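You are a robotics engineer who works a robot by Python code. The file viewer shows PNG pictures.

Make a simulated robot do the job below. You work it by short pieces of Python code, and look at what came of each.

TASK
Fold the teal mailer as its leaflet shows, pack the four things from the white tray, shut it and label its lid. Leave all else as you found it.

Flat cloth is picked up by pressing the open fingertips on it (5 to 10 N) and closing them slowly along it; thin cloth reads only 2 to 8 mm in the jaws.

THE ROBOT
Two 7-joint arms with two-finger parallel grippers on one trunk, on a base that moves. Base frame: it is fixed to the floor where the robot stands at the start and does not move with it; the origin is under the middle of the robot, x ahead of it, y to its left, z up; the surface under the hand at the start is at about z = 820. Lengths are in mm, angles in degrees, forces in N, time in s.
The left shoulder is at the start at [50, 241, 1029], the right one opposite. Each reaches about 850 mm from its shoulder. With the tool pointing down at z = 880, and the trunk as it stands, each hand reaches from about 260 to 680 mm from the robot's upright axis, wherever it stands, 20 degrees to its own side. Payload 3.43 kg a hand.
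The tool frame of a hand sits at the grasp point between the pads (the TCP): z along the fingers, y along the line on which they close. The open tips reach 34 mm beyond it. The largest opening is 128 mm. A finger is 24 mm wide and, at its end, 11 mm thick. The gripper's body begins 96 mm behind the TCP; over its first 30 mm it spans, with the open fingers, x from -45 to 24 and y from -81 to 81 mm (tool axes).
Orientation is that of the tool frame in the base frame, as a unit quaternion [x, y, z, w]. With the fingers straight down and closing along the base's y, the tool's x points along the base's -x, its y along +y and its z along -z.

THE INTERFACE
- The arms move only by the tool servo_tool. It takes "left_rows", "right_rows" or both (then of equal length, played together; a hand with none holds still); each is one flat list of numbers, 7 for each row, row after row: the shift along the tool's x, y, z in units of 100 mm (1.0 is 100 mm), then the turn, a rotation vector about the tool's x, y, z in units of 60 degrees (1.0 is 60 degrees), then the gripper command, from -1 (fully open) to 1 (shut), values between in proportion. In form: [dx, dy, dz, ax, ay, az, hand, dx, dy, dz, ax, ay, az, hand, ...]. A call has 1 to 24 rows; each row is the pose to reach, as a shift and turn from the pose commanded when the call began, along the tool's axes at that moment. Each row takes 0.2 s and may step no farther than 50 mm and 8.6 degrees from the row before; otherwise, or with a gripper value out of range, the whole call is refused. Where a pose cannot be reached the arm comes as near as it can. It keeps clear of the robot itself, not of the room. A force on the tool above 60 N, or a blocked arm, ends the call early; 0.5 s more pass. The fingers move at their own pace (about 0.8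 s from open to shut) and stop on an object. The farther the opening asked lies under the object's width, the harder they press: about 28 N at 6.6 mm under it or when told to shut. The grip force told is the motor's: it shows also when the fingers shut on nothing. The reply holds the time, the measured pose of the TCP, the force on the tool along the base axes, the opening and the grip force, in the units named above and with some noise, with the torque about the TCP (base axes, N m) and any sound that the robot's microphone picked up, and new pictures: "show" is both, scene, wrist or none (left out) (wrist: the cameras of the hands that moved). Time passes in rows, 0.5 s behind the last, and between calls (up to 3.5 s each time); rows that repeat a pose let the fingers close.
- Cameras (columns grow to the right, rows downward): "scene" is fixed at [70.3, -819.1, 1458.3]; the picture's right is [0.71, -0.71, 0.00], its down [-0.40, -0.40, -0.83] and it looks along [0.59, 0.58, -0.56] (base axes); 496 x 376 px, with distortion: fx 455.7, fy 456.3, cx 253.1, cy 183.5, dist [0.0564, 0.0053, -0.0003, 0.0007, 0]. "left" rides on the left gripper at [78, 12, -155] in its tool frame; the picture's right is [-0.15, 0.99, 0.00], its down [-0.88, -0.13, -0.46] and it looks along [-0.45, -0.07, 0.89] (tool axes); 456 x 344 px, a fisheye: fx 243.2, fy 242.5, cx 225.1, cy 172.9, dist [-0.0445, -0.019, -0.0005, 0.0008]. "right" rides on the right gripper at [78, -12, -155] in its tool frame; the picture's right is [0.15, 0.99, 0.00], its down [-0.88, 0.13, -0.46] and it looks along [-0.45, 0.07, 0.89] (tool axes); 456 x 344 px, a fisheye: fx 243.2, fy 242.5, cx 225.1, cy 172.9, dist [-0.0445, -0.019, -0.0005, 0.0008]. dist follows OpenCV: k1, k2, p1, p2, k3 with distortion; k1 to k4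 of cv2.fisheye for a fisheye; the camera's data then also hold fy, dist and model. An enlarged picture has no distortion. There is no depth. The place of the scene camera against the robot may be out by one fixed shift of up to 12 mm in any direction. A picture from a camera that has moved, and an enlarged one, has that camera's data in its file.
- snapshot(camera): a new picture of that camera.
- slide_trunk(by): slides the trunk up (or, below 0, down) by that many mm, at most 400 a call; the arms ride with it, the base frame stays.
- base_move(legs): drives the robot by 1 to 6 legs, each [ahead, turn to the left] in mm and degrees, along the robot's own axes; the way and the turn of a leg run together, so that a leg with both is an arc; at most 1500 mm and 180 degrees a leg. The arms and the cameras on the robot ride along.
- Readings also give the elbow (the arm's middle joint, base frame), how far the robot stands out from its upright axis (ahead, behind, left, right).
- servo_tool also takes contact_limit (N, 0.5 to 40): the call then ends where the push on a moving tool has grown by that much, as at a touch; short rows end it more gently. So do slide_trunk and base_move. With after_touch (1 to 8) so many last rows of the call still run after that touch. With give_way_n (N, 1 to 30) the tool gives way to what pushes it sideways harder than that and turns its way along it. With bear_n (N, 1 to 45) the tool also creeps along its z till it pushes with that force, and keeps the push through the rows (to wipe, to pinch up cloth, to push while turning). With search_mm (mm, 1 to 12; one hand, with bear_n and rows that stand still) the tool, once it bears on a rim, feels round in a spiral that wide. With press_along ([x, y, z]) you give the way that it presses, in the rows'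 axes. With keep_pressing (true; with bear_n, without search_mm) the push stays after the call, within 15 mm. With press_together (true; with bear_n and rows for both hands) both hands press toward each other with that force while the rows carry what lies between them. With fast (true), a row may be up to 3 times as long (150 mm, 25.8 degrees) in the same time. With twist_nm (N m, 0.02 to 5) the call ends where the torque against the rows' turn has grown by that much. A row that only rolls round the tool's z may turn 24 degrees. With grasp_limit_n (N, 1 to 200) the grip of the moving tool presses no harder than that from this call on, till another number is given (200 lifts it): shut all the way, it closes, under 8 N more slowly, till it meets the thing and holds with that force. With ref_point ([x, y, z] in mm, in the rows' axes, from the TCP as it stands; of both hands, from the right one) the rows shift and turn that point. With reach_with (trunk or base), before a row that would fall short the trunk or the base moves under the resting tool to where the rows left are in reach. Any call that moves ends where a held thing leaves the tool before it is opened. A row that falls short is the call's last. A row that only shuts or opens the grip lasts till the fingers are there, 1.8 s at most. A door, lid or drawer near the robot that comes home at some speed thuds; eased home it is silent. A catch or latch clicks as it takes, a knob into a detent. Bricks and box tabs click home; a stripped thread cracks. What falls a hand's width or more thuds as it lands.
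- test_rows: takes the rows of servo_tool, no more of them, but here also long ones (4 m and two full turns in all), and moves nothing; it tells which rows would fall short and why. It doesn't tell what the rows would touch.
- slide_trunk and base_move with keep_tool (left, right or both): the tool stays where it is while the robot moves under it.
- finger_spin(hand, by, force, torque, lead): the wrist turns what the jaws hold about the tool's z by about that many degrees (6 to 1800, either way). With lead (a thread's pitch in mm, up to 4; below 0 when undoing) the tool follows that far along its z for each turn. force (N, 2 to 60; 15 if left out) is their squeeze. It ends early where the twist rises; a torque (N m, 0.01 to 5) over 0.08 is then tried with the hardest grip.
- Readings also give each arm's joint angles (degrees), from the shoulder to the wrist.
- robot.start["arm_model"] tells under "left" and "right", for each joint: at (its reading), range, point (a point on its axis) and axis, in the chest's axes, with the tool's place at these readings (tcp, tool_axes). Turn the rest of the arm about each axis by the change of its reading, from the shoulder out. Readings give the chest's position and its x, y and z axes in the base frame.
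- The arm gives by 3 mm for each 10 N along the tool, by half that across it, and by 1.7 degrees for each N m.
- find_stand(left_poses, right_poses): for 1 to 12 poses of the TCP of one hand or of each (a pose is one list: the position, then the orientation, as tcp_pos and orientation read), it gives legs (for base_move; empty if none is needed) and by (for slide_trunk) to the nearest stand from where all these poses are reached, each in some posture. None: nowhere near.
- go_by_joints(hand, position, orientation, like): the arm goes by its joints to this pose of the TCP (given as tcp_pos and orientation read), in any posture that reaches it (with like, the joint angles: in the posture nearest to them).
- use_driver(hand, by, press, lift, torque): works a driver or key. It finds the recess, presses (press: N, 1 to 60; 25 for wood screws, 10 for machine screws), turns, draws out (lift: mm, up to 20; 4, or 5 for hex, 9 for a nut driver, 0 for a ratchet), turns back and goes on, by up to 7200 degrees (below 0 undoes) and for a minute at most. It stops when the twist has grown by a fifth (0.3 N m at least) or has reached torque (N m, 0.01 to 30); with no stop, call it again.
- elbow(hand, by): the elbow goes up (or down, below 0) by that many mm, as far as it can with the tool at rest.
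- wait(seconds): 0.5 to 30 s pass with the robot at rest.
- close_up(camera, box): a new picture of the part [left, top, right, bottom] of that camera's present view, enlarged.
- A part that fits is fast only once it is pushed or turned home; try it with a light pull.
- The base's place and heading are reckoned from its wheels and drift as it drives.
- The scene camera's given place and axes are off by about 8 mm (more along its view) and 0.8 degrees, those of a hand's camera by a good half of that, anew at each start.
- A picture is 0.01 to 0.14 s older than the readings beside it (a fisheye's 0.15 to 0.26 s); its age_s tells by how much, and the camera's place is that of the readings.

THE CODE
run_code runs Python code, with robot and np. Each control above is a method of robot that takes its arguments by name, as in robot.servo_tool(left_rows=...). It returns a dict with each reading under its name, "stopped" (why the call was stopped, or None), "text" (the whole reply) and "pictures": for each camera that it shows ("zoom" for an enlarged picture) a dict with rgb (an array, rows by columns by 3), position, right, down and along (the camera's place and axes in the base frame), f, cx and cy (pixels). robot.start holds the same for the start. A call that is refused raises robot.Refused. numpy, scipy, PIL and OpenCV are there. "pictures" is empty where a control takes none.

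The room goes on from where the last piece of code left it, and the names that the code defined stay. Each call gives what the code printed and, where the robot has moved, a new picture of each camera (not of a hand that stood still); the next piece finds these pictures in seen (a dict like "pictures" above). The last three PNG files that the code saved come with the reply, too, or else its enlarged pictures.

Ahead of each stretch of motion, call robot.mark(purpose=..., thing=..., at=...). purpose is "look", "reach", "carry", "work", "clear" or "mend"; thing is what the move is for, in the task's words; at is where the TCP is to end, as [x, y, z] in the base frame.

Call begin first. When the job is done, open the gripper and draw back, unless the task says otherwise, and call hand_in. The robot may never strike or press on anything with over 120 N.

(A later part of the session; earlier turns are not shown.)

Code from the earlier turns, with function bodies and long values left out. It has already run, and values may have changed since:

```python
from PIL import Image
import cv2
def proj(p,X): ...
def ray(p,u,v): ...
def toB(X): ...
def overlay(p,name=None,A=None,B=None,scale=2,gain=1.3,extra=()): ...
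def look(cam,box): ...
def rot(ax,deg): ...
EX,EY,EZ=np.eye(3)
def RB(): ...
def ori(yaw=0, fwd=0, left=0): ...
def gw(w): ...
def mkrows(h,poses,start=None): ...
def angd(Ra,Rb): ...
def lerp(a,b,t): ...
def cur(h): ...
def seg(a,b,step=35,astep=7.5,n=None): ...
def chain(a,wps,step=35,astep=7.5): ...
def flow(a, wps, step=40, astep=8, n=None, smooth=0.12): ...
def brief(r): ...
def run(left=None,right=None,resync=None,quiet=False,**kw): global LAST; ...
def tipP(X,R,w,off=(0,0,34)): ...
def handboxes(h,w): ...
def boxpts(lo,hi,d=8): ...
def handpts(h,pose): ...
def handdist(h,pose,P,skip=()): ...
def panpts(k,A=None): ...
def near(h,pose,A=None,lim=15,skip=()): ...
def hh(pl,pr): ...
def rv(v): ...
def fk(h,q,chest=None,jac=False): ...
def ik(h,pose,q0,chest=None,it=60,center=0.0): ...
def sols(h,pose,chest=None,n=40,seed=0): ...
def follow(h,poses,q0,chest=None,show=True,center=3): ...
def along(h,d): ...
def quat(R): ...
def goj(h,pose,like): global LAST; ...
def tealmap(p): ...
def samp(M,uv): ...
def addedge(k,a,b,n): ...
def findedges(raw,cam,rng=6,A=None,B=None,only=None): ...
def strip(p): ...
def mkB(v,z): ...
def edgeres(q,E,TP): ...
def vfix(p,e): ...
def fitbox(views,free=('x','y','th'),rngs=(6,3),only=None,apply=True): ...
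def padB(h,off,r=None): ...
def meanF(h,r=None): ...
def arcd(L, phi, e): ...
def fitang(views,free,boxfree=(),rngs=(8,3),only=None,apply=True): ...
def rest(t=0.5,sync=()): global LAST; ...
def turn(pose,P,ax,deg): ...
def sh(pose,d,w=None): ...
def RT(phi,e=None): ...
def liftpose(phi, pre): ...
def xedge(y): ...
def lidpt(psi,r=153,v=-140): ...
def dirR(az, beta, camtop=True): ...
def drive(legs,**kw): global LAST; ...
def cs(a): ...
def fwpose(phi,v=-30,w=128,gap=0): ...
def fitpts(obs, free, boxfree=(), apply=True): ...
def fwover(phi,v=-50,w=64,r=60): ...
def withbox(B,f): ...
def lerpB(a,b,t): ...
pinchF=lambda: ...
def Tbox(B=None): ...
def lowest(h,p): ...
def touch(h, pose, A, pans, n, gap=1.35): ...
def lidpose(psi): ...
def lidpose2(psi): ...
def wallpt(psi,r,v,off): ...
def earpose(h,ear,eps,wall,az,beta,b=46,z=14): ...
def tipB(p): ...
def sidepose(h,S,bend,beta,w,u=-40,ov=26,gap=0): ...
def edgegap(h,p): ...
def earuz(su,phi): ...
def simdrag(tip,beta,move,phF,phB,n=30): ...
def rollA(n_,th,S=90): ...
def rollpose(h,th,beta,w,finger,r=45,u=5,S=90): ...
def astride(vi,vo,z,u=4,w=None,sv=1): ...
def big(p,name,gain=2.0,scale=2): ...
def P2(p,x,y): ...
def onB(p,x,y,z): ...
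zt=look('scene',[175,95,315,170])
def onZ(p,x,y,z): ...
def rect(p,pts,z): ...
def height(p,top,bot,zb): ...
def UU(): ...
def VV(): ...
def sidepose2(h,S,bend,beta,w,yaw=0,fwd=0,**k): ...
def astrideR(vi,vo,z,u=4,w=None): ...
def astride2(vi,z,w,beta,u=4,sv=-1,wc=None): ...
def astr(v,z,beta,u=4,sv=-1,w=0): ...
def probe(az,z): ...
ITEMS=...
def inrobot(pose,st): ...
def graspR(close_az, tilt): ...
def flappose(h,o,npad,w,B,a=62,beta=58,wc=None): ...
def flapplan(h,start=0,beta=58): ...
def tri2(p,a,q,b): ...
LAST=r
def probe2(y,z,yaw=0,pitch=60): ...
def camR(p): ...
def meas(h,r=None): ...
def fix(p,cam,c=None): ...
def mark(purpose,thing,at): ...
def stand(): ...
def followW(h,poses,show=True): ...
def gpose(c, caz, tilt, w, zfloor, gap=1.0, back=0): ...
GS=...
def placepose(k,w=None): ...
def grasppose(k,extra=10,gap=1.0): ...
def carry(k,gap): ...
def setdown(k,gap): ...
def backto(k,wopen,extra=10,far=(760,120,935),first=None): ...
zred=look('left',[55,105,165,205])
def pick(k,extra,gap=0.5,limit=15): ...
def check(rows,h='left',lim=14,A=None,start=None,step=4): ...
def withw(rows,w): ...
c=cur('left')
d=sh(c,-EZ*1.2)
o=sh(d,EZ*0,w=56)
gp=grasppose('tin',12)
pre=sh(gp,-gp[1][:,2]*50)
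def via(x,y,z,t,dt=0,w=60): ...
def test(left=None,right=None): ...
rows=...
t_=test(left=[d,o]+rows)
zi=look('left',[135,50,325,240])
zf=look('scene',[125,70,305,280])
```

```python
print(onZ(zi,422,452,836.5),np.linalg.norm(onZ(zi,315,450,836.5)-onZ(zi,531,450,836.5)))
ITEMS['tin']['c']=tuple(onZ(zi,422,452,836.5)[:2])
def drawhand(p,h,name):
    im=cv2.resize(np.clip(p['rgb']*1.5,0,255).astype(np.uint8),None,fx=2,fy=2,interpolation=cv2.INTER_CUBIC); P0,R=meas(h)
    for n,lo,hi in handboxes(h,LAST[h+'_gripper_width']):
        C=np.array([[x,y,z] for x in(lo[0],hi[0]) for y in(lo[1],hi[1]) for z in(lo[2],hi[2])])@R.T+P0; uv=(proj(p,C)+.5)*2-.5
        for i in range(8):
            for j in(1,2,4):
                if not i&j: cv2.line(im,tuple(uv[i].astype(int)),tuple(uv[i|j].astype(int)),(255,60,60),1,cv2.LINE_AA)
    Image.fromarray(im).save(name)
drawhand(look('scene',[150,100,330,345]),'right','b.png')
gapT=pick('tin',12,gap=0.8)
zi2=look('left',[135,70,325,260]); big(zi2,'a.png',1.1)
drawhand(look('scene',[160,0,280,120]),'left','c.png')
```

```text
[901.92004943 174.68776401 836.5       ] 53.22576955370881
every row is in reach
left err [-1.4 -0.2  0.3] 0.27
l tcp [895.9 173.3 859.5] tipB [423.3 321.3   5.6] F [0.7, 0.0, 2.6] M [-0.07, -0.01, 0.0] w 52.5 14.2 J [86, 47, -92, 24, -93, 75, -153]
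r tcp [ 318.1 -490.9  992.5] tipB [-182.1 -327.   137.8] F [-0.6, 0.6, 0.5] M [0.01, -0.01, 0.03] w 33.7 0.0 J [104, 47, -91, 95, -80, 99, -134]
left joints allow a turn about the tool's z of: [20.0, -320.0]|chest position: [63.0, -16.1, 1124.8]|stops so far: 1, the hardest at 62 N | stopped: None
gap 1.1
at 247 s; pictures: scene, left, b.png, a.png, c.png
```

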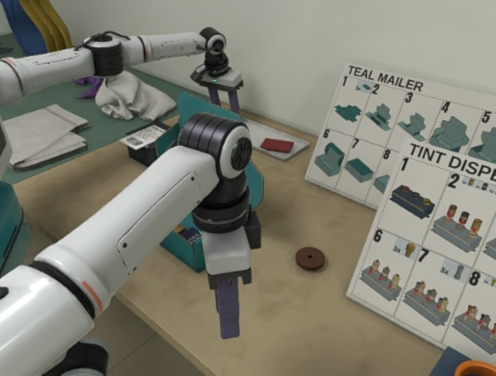

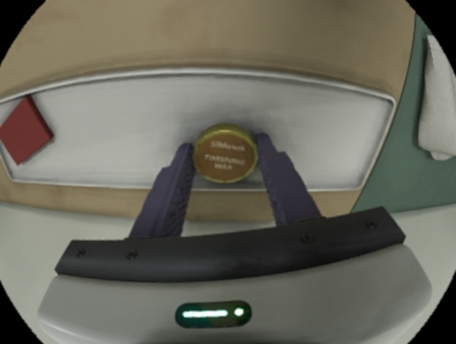

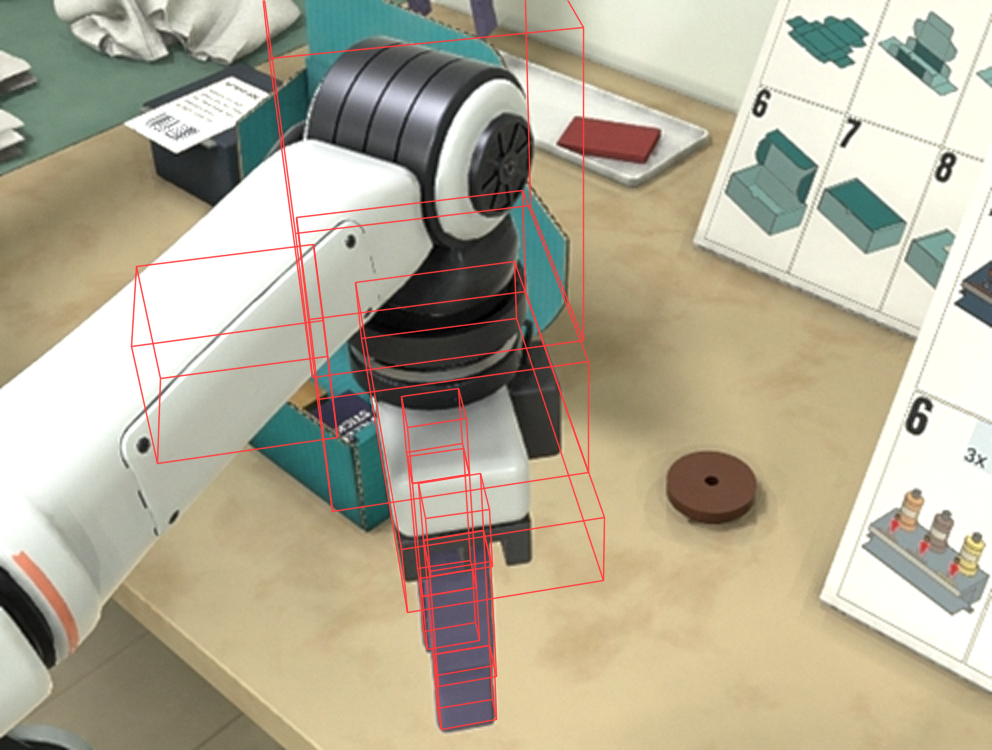

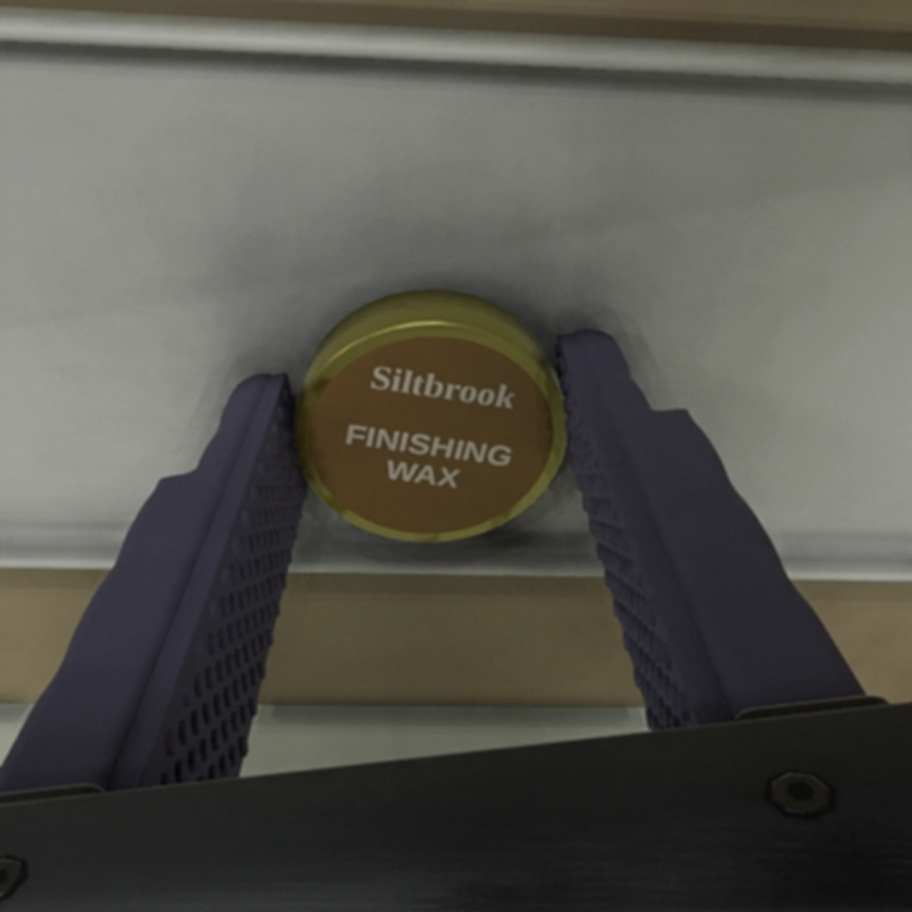

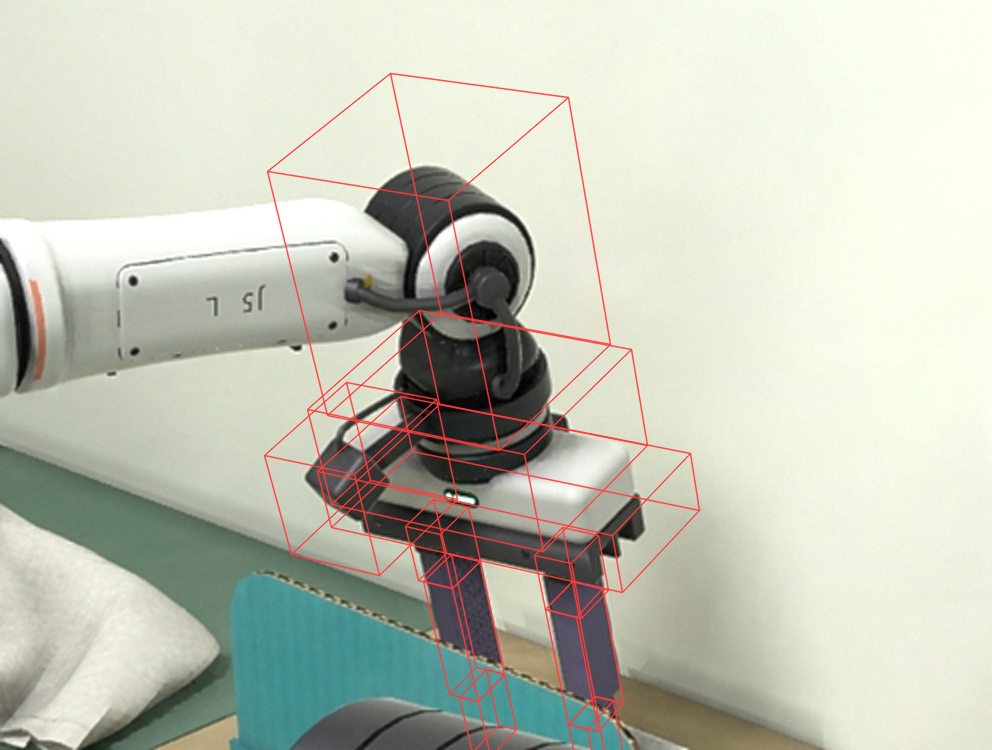

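```python
GS['tin'].update(w=53,uv=(36,-53))
c,pp,top,via=carry('tin',gapT)
rows=flow(c,[sh(c,-c[1][:,2]*45),via(775,150,935,0.2),via(612,110,942,0.55,6),via(478,30,935,0.9,12),via(460,-70,925,1,6),sh(top,-EZ*8)],step=46)
print(len(rows)); check(withw(rows,53),start=(c[0],c[1],53),lim=16)
t_=test(left=rows)
if 'every row' in t_['text']:
    mark('carry','wax tin into the mailer',pp[0])
    r=run(left=rows); rest(0.5)
    pl_=fix(robot.snapshot(camera='left')['pictures']['left'],'left'); overlay(pl_,'b.png',gain=1.7)
```

```text
21
14 [-18. 134. 109.] {'Dl': (15.1, 'fing')}
17 [ 2. 27. 96.] {'Dl': (14.8, 'fing')}
every row is in reach
left err [-1.4 -0.3 -2. ] 0.48
l tcp [ 521.3 -211.2  937. ] tipB [ 37.3 -53.1  83.1] F [0.2, 0.4, -0.7] M [-0.02, -0.04, 0.04] w 52.5 13.5 J [99, 24, -94, 97, -94, 93, -71]
r tcp [ 318.5 -490.6  992.5] tipB [-181.7 -326.7  137.8] F [-0.5, 1.2, 0.9] M [-0.01, -0.02, -0.03] w 33.7 0.0 J [104, 47, -91, 95, -80, 99, -134]
left joints allow a turn about the tool's z of: [100.0, -240.0]|chest position: [63.8, -14.4, 1127.9]|stops so far: 1, the hardest at 62 N | stopped: None
at 252 s; pictures: scene, left, b.png
```

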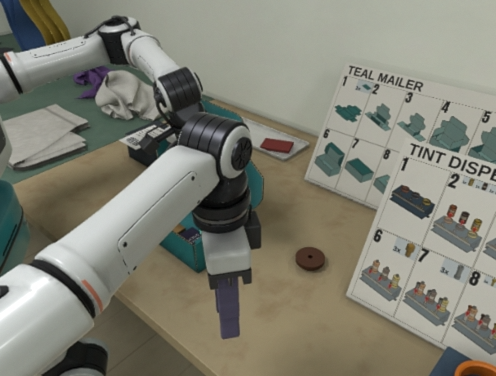

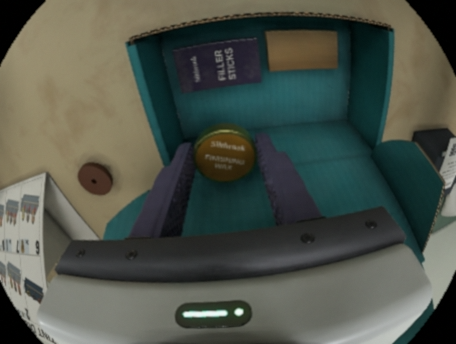

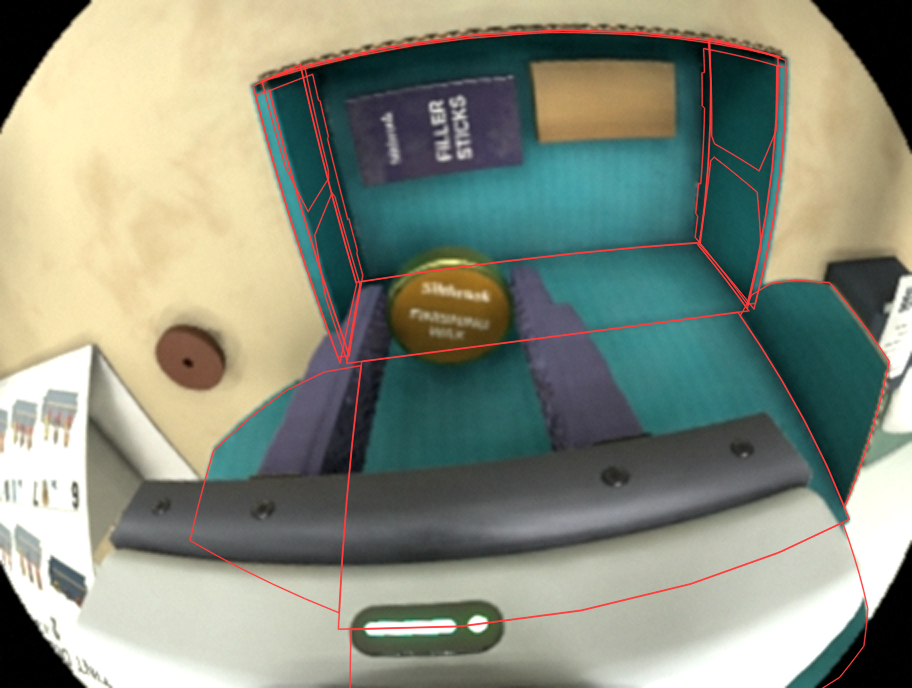

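```python
print([toB(onZ(pl_,x,y,832)).round(1) for x,y in((362,184),(524,163),(346,101),(515,75))],[toB(onZ(pl_,x,y,829.3)).round(1) for x,y in((541,143),(676,135))])
GS['tin']['uv']=(35,-53)
pp=setdown('tin',gapT-0.5)
pl_=fix(robot.snapshot(camera='left')['pictures']['left'],'left'); overlay(pl_,'c.png',gain=1.7)
P=rect(zred,[(500,280),(757,484),(521,697),(264,549)],831)
for a,b in(((500,280),(603,468)),((757,484),(642,413)),((521,697),(841,440)),((264,549),(806,508))): print(tri2(zred,a,zt,b))
```

```text
[array([  2.3, -92.2,  11.3]), array([ 3.4, -6.2, 11.3]), array([-45. , -90.9,  11.3]), array([-45.8,  -6.4,  11.3])] [array([-6.4,  4.2,  8.6]), array([-8.6, 84.4,  8.6])]
{'base': (1.6, 'fing'), 'Pr': (7.5, 'fing'), 'Ir': (7.5, 'fing')}
F [-0.1 -0.3  0. ] 52.5 [1.5 1.3 0.5]
c [892.4 -42.3 831. ] L1 53.6 24.7 L2 83.4 -63.3
(array([850.6, -16.7, 831.4]), 3.6)
(array([898. ,   5.7, 831. ]), 0.6)
(array([935.9, -68.4, 830.8]), 1.1)
(array([888. , -93.2, 829.3]), 0.2)
at 254 s; pictures: scene, left, c.png
```

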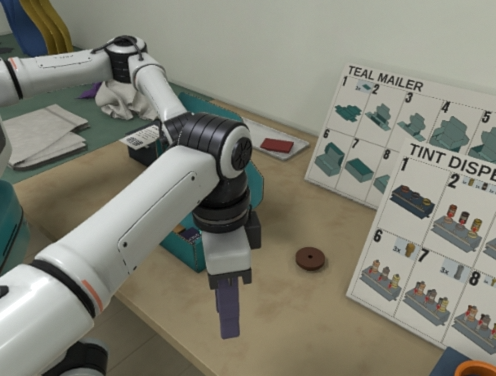

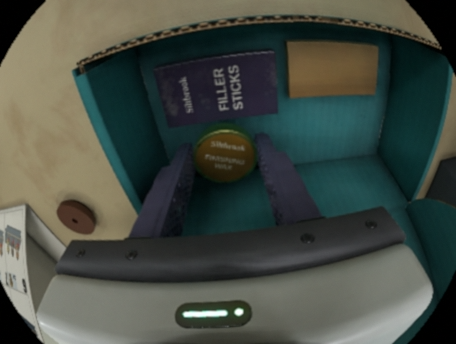

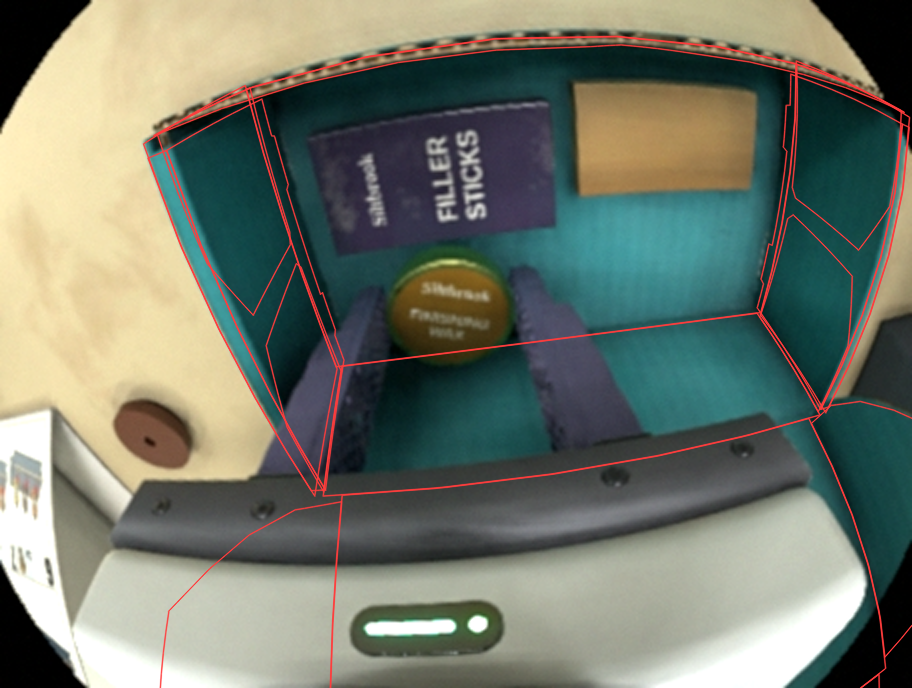

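```python
ITEMS['red']['c']=(892.8,-42.7); GS['red'].update(caz=-63.5,w=83.5)
c=cur('left'); d=sh(c,-EZ*1.0); o=sh(d,EZ*0,w=59)
gp=grasppose('red',10); pre=sh(gp,-gp[1][:,2]*45)
def via(x,y,z,t,dt=0,w=60): return tipP(np.array([x,y,z]),rot(EY,dt)@lerp(c,pre,t)[1],w)
rows=flow(o,[sh(o,EZ*80),via(456,-80,925,0,6,59),via(474,25,932,0.05,13),via(615,100,937,0.25,6,75),via(790,45,930,0.7,0,gp[2]),pre],step=47,astep=8.4)
print(len(rows)); check(rows,start=o,lim=20)
t_=test(left=[d,o]+rows+[gp][:0]); test(left=[sh(pre,EZ*0),gp]) if False else None
res=followW('left',rows[8::4]+[pre,gp])
```

```text
21
0 [ 38. -53.  28.] {'base': (4.1, 'fing'), 'B': (19.8, 'fing'), 'BEr': (10.5, 'fing'), 'Dr': (15.9, 'body'), 'Sr': (13.5, 'fing'), 'Pr': (7.5, 'fing'), 'Ir': (7.5, 'fing')}
1 [ 36. -49.  65.] {'BEr': (10.9, 'fing'), 'Dr': (17.0, 'body'), 'Sr': (13.9, 'fing'), 'Pr': (7.9, 'fing'), 'Ir': (7.9, 'fing')}
2 [ 25. -29.  86.] {'Pr': (19.6, 'fing'), 'Ir': (19.6, 'fing')}
5 [-25.  80. 103.] {'Dl': (19.0, 'fing')}
7 [-15. 158. 109.] {'Dl': (16.6, 'fing')}
8 [  6. 188. 112.] {'Dl': (17.4, 'fing')}
every row is in reach
[324 278 966] [110  70 -95 133 -77  97 -80] err 0.0/0.0 elbow [ 166.  527. 1168.]
[406 409 969] [107  78 -95 116 -94  99 -99] err 0.0/0.0 elbow [ 131.  540. 1151.]
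[560 446 955] [ 102   57  -99   85 -107   89  -98] err 0.0/0.0 elbow [ 232.  490. 1162.]
[677 414 899] [  92   29 -101   45 -109   79  -99] err 0.0/0.0 elbow [ 330.  376. 1135.]
[677 414 899] [  92   29 -101   45 -109   79  -99] err 0.0/0.0 elbow [ 330.  376. 1135.]
[687 432 859] [  87   26 -101   35 -109   73 -104] err 0.0/0.0 elbow [ 337.  359. 1111.]
at 254 s; pictures: scene
```

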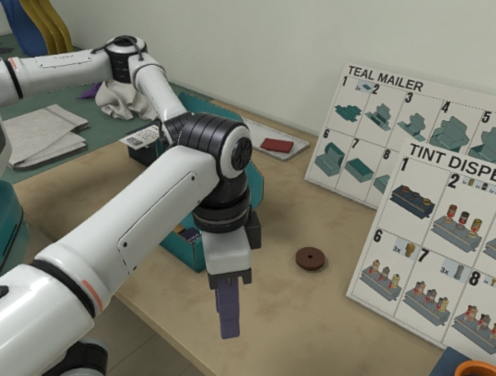

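```python
mark('clear','wax tin',rows[2][0]); r=run(left=[d,o],quiet=True,grasp_limit_n=200)
mark('reach','red pad from the white tray',gp[0])
r=run(left=rows); rest(0.5)
zi=look('left',[125,30,335,240]); big(zi,'a.png',1.1)
zf=look('scene',[125,70,325,280]); overlay(zf,'b.png',gain=1.5)
```

```text
left err [-1.4  2.5  0.7] 0.18
l tcp [854.7 -58.5 899.7] tipB [382.2  95.7  49. ] F [-0.2, 0.0, 0.2] M [0.01, -0.05, -0.02] w 93.5 0.0 J [90, 30, -95, 46, -114, 81, -100]
r tcp [ 318.4 -490.7  992.6] tipB [-181.8 -326.8  137.9] F [-0.1, -0.1, -0.1] M [0.01, 0.0, 0.04] w 33.7 0.0 J [104, 47, -91, 95, -80, 99, -134]
left joints allow a turn about the tool's z of: [70.0, -280.0]|chest position: [63.7, -14.4, 1127.7]|stops so far: 1, the hardest at 62 N | stopped: None
at 260 s; pictures: scene, left, a.png, b.png
```

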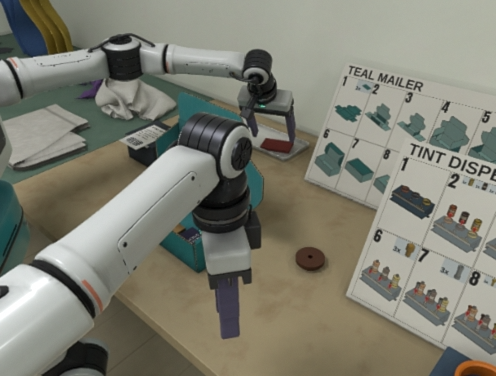

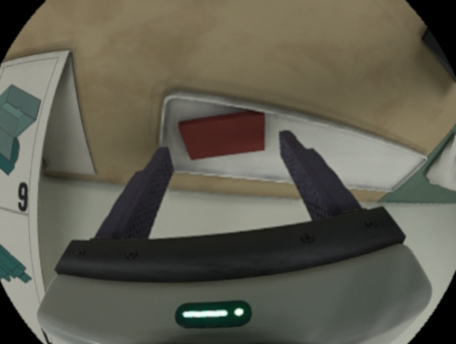

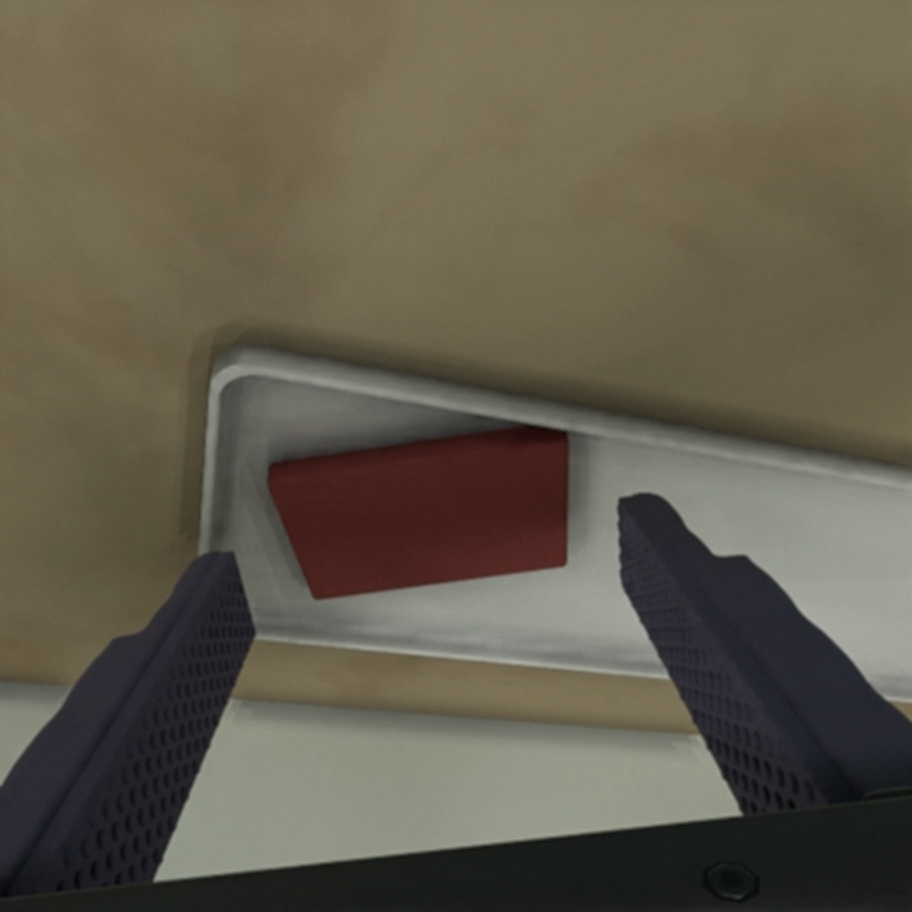

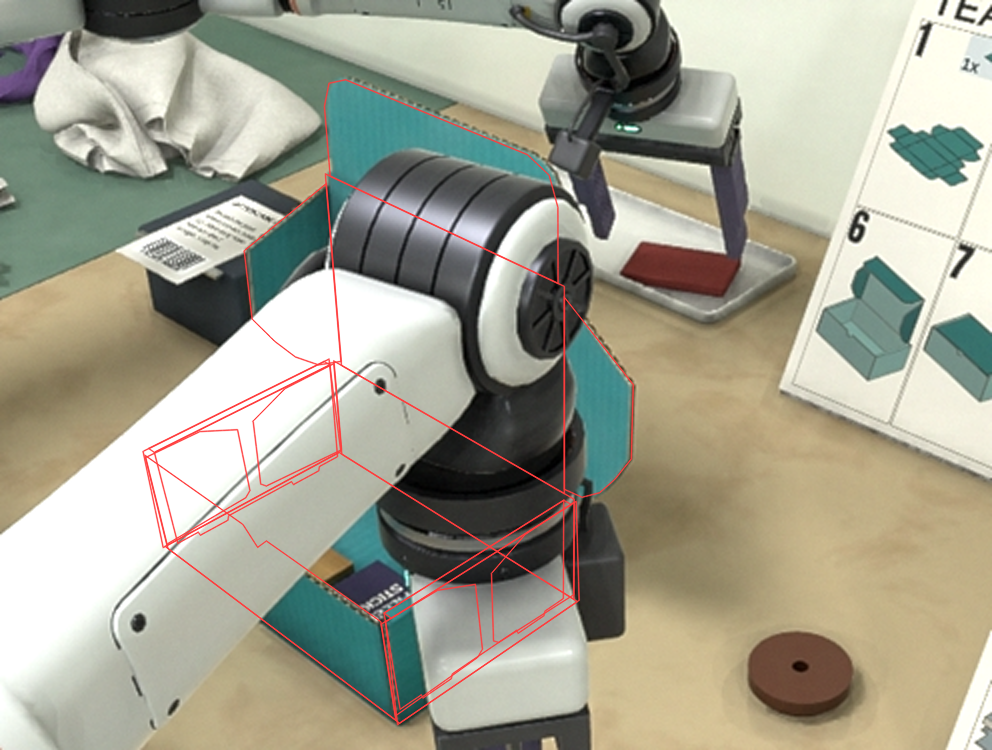

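```python
P=rect(zi,[(267,485),(569,446),(566,566),(315,599)],831)
for a,b in(((267,485),(264,549)),((566,566),(757,484)),((315,599),(521,697))): print(tri2(zi,a,zred,b))
rim=np.array([onZ(zi,x,y,829) for x,y in((450,402),(600,428),(750,457))]); print(rim)
ITEMS['red']['c']=tuple(P.mean(0)[:2]); GS['red']['back']=8
gp=grasppose('red',10,gap=0.5)
C=np.array([gp[0]+gp[1]@np.array([12,y,z]) for y in(46.7,57.7) for z in(34,26)]); print(C.round(1),(C[:,0]-np.interp(C[:,1],rim[:,1],rim[:,0])).round(1))
```

```text
c [891.7 -42.8 831. ] L1 83.5 115.9 L2 52.1 26.7
(array([887.4, -92.3, 830.1]), 0.1)
(array([897.4,   6.1, 831.2]), 1.4)
(array([935.2, -68.1, 830.2]), 0.9)
[[847.03203605 -52.43832271 829.        ]
 [843.82925834 -10.16959563 829.        ]
 [841.25627985  37.25754545 829.        ]]
[[859.6  -6.6 823.1]
 [856.3  -8.3 830.2]
 [854.7   3.2 823.1]
 [851.4   1.5 830.2]] [16.  12.5 11.6  8.2]
at 260 s; pictures: none, as the robot has not moved
```

```python
gapR=pick('red',10,gap=0.3,limit=18)
zi2=look('left',[125,50,335,260]); big(zi2,'a.png',1.2)
```

```text
every row is in reach
left err [ 2.1 -2.   0.7] 0.1
l tcp [877.7 -52.8 859.3] tipB [405.4 100.8   8.6] F [-0.6, 0.0, 3.1] M [0.1, 0.01, 0.0] w 83.8 16.2 J [86, 25, -95, 32, -114, 74, -106]
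r tcp [ 318.2 -490.8  992.5] tipB [-182.  -326.9  137.8] F [0.7, -0.3, 0.5] M [0.01, 0.0, 0.01] w 33.7 0.1 J [104, 47, -91, 95, -80, 99, -134]
left joints allow a turn about the tool's z of: [60.0, -280.0]|chest position: [63.5, -14.5, 1127.7]|stops so far: 1, the hardest at 62 N | stopped: None
gap 1.1
at 262 s; pictures: scene, left, a.png
```

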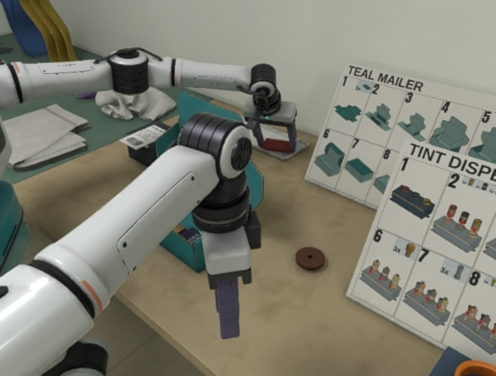

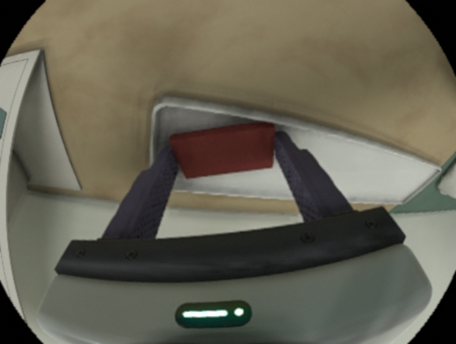

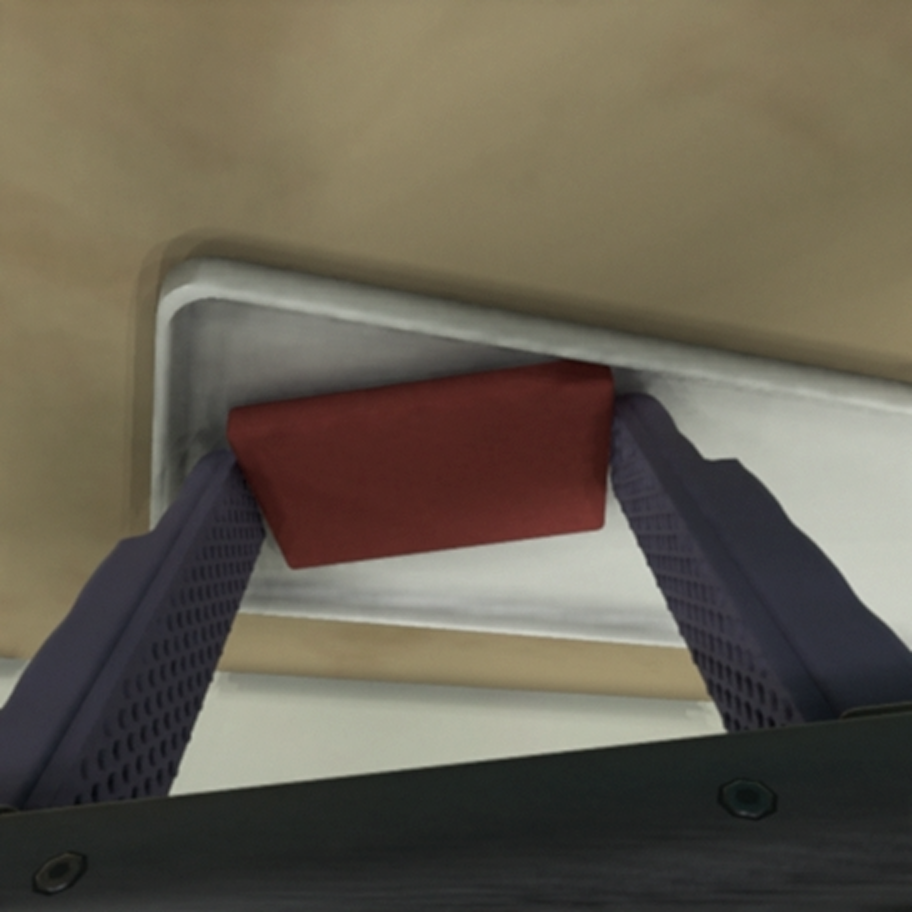

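```python
GS['red'].update(uv=(30,35.5),back=7,w=83.8)
c,pp,top,via=carry('red',gapR)
top=sh(pp,-pp[1][:,2]*100)
rows=flow(c,[sh(c,EZ*32-EX*4),via(785,45,930,0.15),via(612,110,945,0.55,14),via(470,35,942,0.9,27),via(450,-65,930,1,16),top],step=46)
print(len(rows)); check(withw(rows,84),start=(c[0],c[1],84),lim=18)
check([(pp[0],pp[1],90)],start=(top[0],top[1],90),lim=14)
t_=test(left=rows)
```

```text
19
0 [29. 36.  8.] {'Pl': (9.5, 'fing'), 'Il': (9.5, 'fing'), 'FEl': (13.5, 'fing'), 'BEl': (13.4, 'fing'), 'Dl': (3.5, 'body'), 'base': (3.3, 'fing')}
every row is in reach
at 262 s; pictures: scene
```

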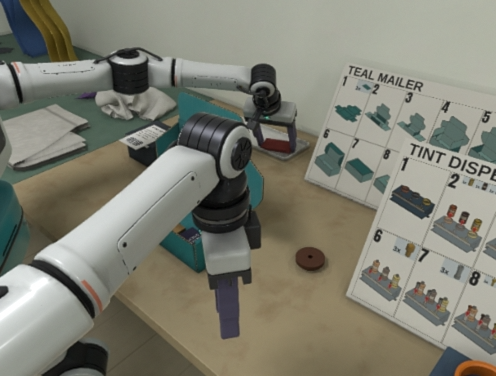

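```python
mark('carry','red pad into the mailer',pp[0])
r=run(left=rows); rest(0.5)
pl_=fix(robot.snapshot(camera='left')['pictures']['left'],'left'); overlay(pl_,'b.png',gain=1.7)
print(LAST['left_gripper_width'])
```

```text
left err [ 2.2 -3.9  0.9] 0.53
l tcp [ 457.1 -128.3  948. ] tipB [-15.8  31.6  97.3] F [-0.8, -0.5, -0.6] M [-0.01, 0.0, -0.02] w 84.1 16.2 J [105, 26, -98, 128, -100, 101, -44]
r tcp [ 318.5 -490.8  992.2] tipB [-181.7 -326.9  137.5] F [0.1, -0.2, 0.8] M [-0.02, 0.01, -0.02] w 33.7 0.1 J [104, 47, -91, 95, -80, 99, -133]
left joints allow a turn about the tool's z of: [130.0, -220.0]|chest position: [64.0, -15.2, 1129.4]|stops so far: 1, the hardest at 62 N | stopped: None
84.1
at 267 s; pictures: scene, left, b.png
```

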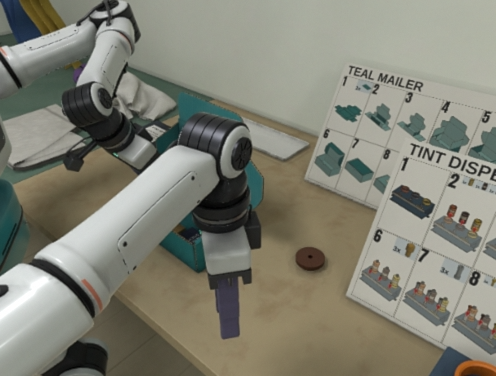

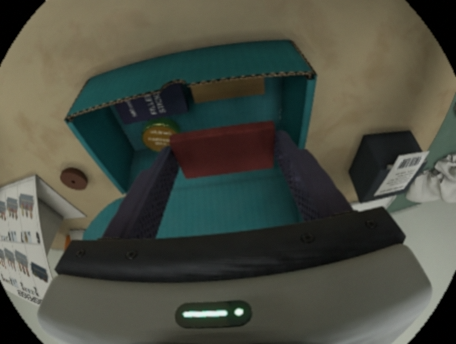

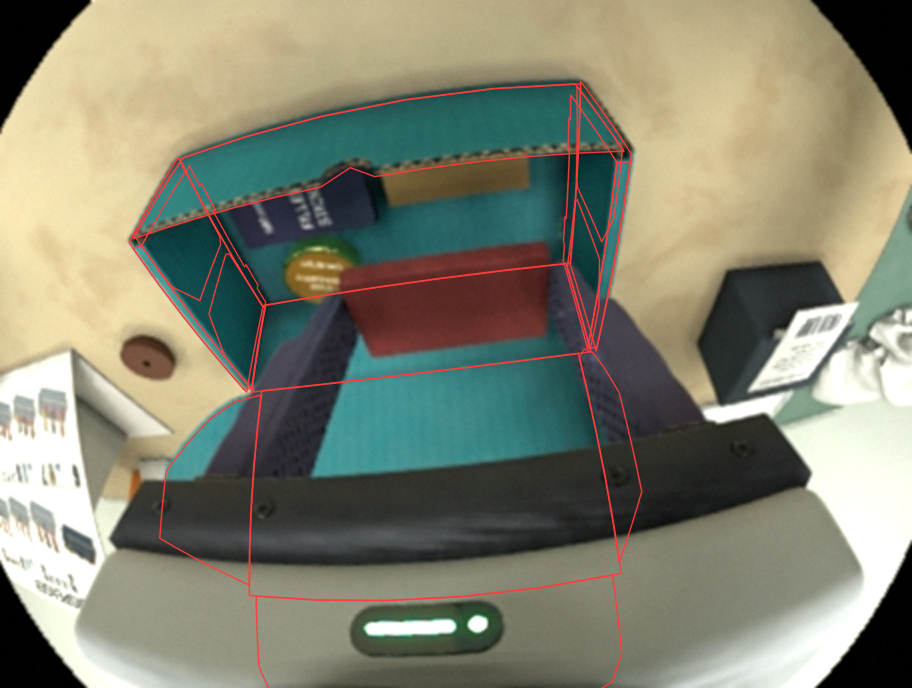

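```python
pp=setdown('red',gapR-0.7)
pl_=fix(robot.snapshot(camera='left')['pictures']['left'],'left'); overlay(pl_,'c.png',gain=1.7)
```

```text
{'base': (2.5, 'fing'), 'Dl': (3.5, 'body')}
left err [-2.7 -1.7  5.8] 0.9
F [-5.   1.2 17.8] 84.7 [-2.7 -1.7  5.8]
at 268 s; pictures: scene, left, c.png
```

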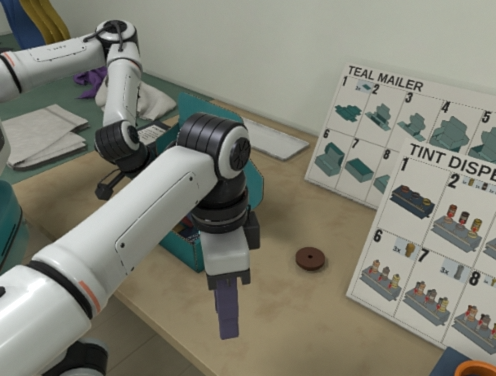

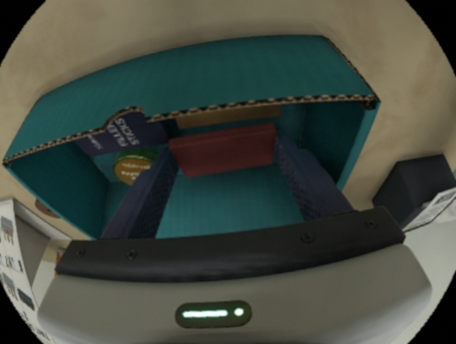

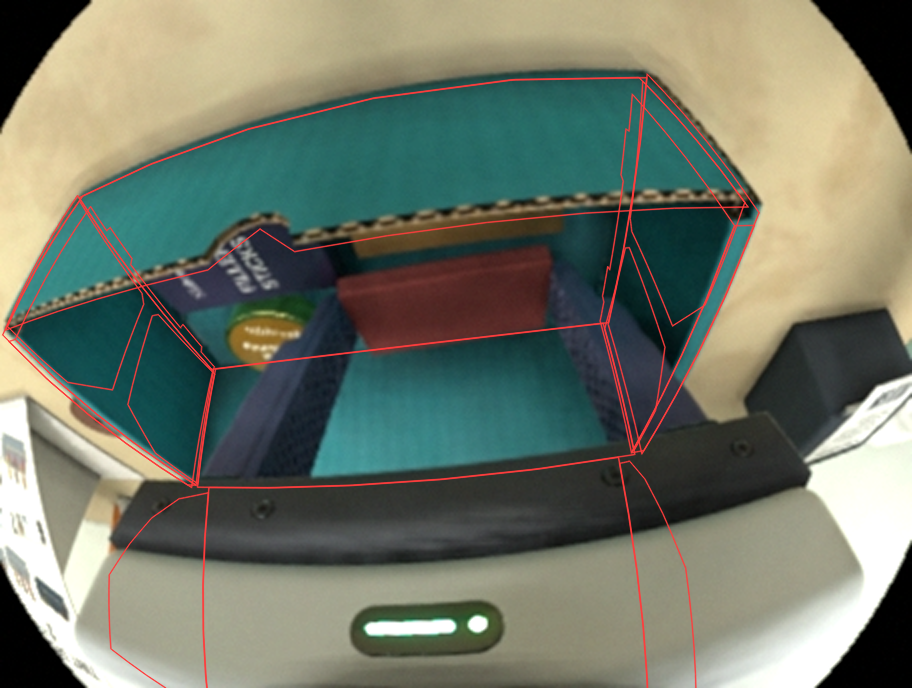

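```python
brief(LAST); print(RB().T@np.array(LAST['left_torque']))
zl=look('left',[100,90,320,220]); big(zl,'a.png',2.6)
m=meas('left'); print([toB(m[0]+m[1]@np.array([x,y,34.])).round(1) for x in(12,-12) for y in(42.3,-42.3,-53.3)])
```

```text
l tcp [ 499.2 -124.6  863.6] tipB [26.5 33.4 13. ] F [-5.0, 1.0, 17.8] M [-0.23, -0.01, 0.02] w 84.7 16.6 J [97, 31, -109, 124, -116, 92, -48]
r tcp [ 317.5 -491.4  993.3] tipB [-182.6 -327.5  138.6] F [-0.3, 0.7, -0.4] M [0.02, 0.02, -0.02] w 33.7 0.0 J [104, 47, -91, 95, -80, 99, -134]
left joints allow a turn about the tool's z of: [130.0, -230.0]|chest position: [62.5, -14.9, 1126.9]|stops so far: 1, the hardest at 62 N | stopped: None
[-0.23019799 -0.00298087  0.02      ]
[array([16. , 75.7,  6.7]), array([15.8, -8.9,  7.9]), array([ 15.8, -19.9,   8. ]), array([37.1, 75.8, 18.1]), array([36.9, -8.8, 19.3]), array([ 36.9, -19.8,  19.4])]
at 268 s; pictures: a.png
```

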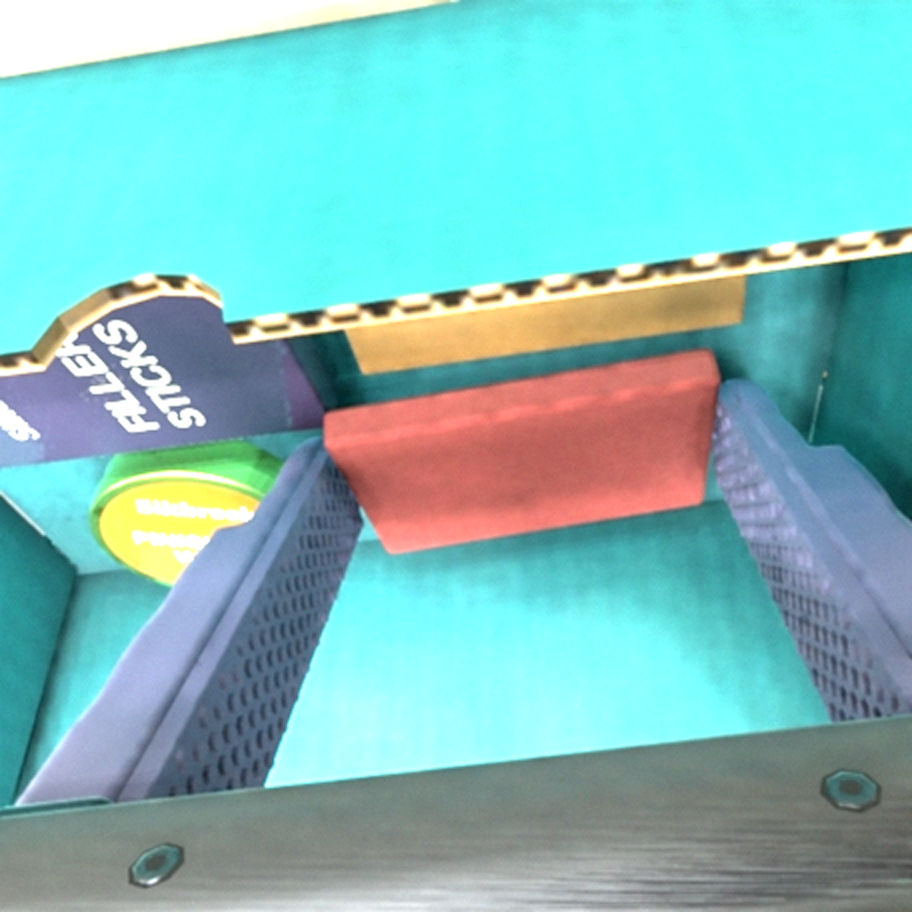

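```python
def intool(p,x,y,yy):
    M=camR(p); d=M.T@ray(p,*P2(p,x,y)); return d
def toolray(p,x,y,pose):
    return pose[1].T@(np.asarray(p['position'])-pose[0]),pose[1].T@ray(p,*P2(p,x,y))
now=meas('left')
g0=(np.array([877.7,-52.8,859.3]),graspR(-63.5,28))
for nm,p,pose,pts in(('grasp',zi2,g0,[(229,433),(613,384),(603,527),(292,569),(232,408),(610,366)]),('now',zl,now,[(325,447),(720,385),(704,502),(391,553),(326,413),(710,350)])):
    print(nm)
    for x,y in pts:
        o,d=toolray(p,x,y,pose); print('   dir',(d/d[2]).round(4),' at z=33:',(o+d*(33-o[2])/d[2]).round(1))
for x,y,z in((325,447,9.6),(720,385,9.6),(704,502,9.6),(391,553,9.6),(326,413,1.35),(710,350,1.35)): print(toB(onZ(zl,x,y,820.7+z)).round(1))
print('filler',toB(onZ(zl,322,425,832)).round(1),'tan',toB(onZ(zl,364,374,829.3)).round(1),toB(onZ(zl,742,322,829.3)).round(1),'tin',toB(onZ(zl,190,525,836)).round(1))
```

```text
grasp
   dir [-0.3209 -0.2884  1.    ]  at z=33: [ 17.4 -44.6  33. ]
   dir [-0.3251  0.1774  1.    ]  at z=33: [16.6 44.5 33. ]
   dir [-0.5127  0.1565  1.    ]  at z=33: [-19.2  40.5  33. ]
   dir [-0.5166 -0.2524  1.    ]  at z=33: [-20.  -37.7  33. ]
   dir [-0.2906 -0.2772  1.    ]  at z=33: [ 23.2 -42.5  33. ]
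   dir [-0.3028  0.1748  1.    ]  at z=33: [20.9 44.  33. ]
now
   dir [-0.3502 -0.3009  1.    ]  at z=33: [ 11.8 -45.7  33. ]
   dir [-0.3395  0.1807  1.    ]  at z=33: [13.8 46.3 33. ]
   dir [-0.4897  0.1543  1.    ]  at z=33: [-14.9  41.2  33. ]
   dir [-0.5056 -0.2522  1.    ]  at z=33: [-17.9 -36.4  33. ]
   dir [-0.308 -0.289  1.   ]  at z=33: [ 19.9 -43.5  33. ]
   dir [-0.2958  0.1709  1.    ]  at z=33: [22.2 44.4 33. ]
[ 14.7 -12.    9.6]
[10.7 78.9  9.6]
[54.1 77.1  9.6]
[60.8 -8.4  9.6]
[ 12.2 -11.6   1.4]
[ 7.9 78.   1.4]
filler [ 5.6 -9.6 11.3] tan [-5.4  3.   8.6] [-6.  82.7  8.6] tin [ 30.5 -50.9  15.3]
at 268 s; pictures: none, as the robot has not moved
```

```python
c=cur('left'); D=UU()*3.5+VV()*6
rows=[sh(c,EZ*7+D*0.2),sh(c,EZ*8+D),sh(c,EZ*4+D),sh(c,EZ*1+D),sh(c,EZ*0.3+D)]
mark('mend','red pad, off the filler box and onto the floor of the mailer',rows[-1][0])
r=run(left=rows)
zl=look('left',[100,90,320,220]); big(zl,'a.png',2.6)
m=meas('left'); print([toB(m[0]+m[1]@np.array([x,y,34.])).round(1) for x in(12,) for y in(42.3,-42.3)])
```

```text
left err [-0.7 -1.9  0.7] 0.5
l tcp [ 504.4 -118.8  858.8] tipB [31.9 39.8  8.2] F [-1.8, -0.5, 5.8] M [0.11, -0.18, 0.06] w 84.3 16.2 J [97, 32, -110, 124, -116, 92, -48]
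r tcp [ 317.4 -491.4  993.1] tipB [-182.8 -327.4  138.4] F [0.2, -0.6, -0.1] M [-0.01, 0.01, 0.04] w 33.7 0.0 J [104, 47, -91, 95, -80, 99, -134]
left joints allow a turn about the tool's z of: [130.0, -230.0]|chest position: [63.5, -14.8, 1128.6]|stops so far: 1, the hardest at 62 N | stopped: None
[array([21.3, 82.1,  2.7]), array([21.5, -2.5,  2.3])]
at 270 s; pictures: scene, left, a.png
```

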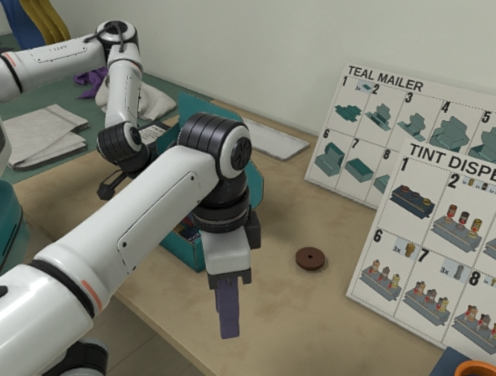

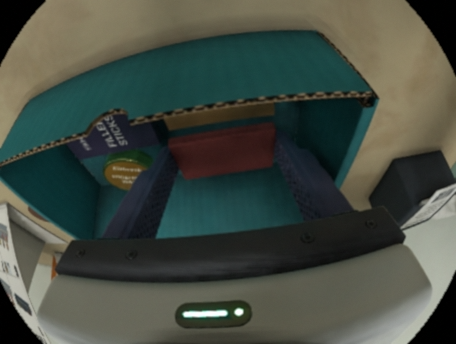

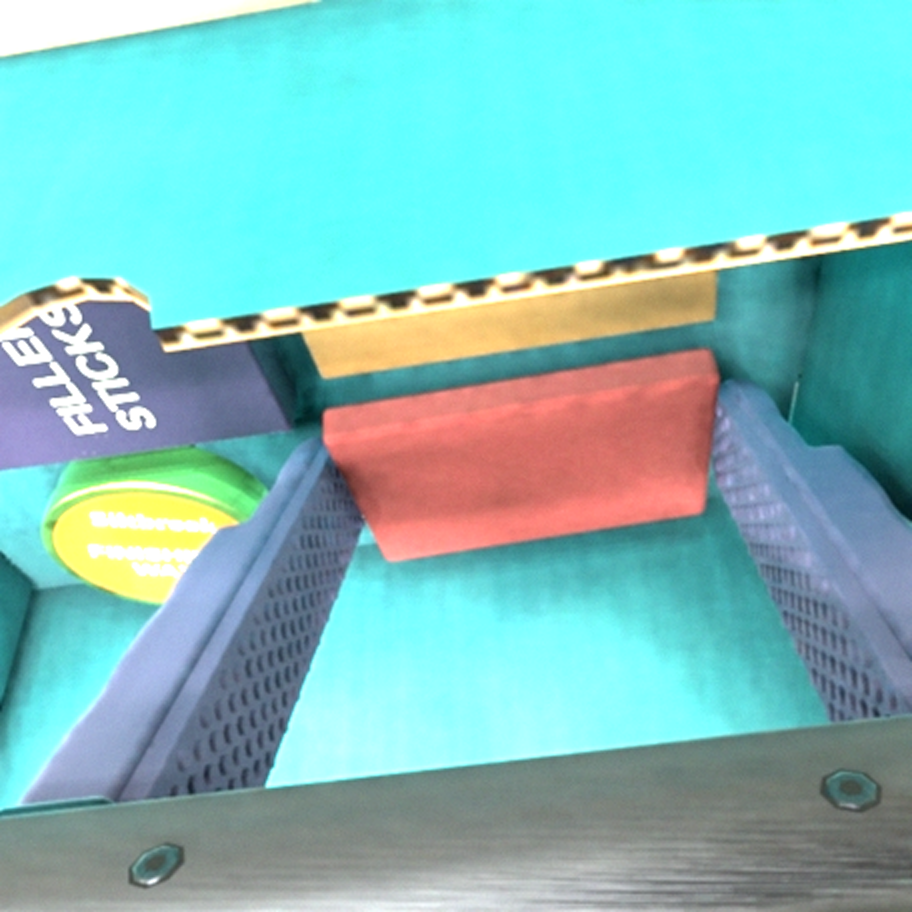

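```python
c=cur('left'); o=sh(c,EZ*1.5,w=89.5); up=sh(o,-o[1][:,2]*118-VV()*4)
rows=flow(o,[up],step=40)
check(rows,start=o,lim=8)
mark('clear','red pad',up[0]); r=run(left=[sh(c,EZ*1.5),o],quiet=True,grasp_limit_n=200); r=run(left=rows); rest(0.5,sync=('left','right'))
pl_=fix(robot.snapshot(camera='left')['pictures']['left'],'left'); overlay(pl_,'b.png',gain=1.7)
zl=look('left',[100,40,320,220]); big(zl,'a.png',2.0)
zlabA=look('left',[340,120,440,220]); big(zlabA,'c.png',1.0)
```

```text
0 [24. 41. 24.] {'base': (6.3, 'fing'), 'BEl': (7.7, 'fing'), 'Dl': (2.2, 'body'), 'Pl': (3.9, 'fing'), 'Il': (3.9, 'fing')}
1 [11. 40. 50.] {'Pl': (4.5, 'fing'), 'Il': (4.5, 'fing')}
2 [-3. 39. 76.] {'Pl': (6.8, 'fing'), 'Il': (6.8, 'fing')}
left err [-1.5 -0.1  0.3] 0.47
l tcp [ 448.4 -122.6  964. ] tipB [-24.7  37.5 113.2] F [-0.2, -0.4, 0.2] M [-0.01, 0.0, 0.0] w 89.1 0.0 J [111, 26, -99, 129, -94, 99, -44]
r tcp [ 317.9 -491.5  992.9] tipB [-182.3 -327.6  138.2] F [0.3, 0.9, -0.6] M [0.0, -0.02, -0.01] w 33.7 0.1 J [104, 47, -91, 95, -80, 99, -134]
left joints allow a turn about the tool's z of: [120.0, -210.0]|chest position: [63.9, -15.6, 1126.5]|stops so far: 1, the hardest at 62 N | stopped: None
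at 272 s; pictures: scene, left, b.png, a.png, c.png
```

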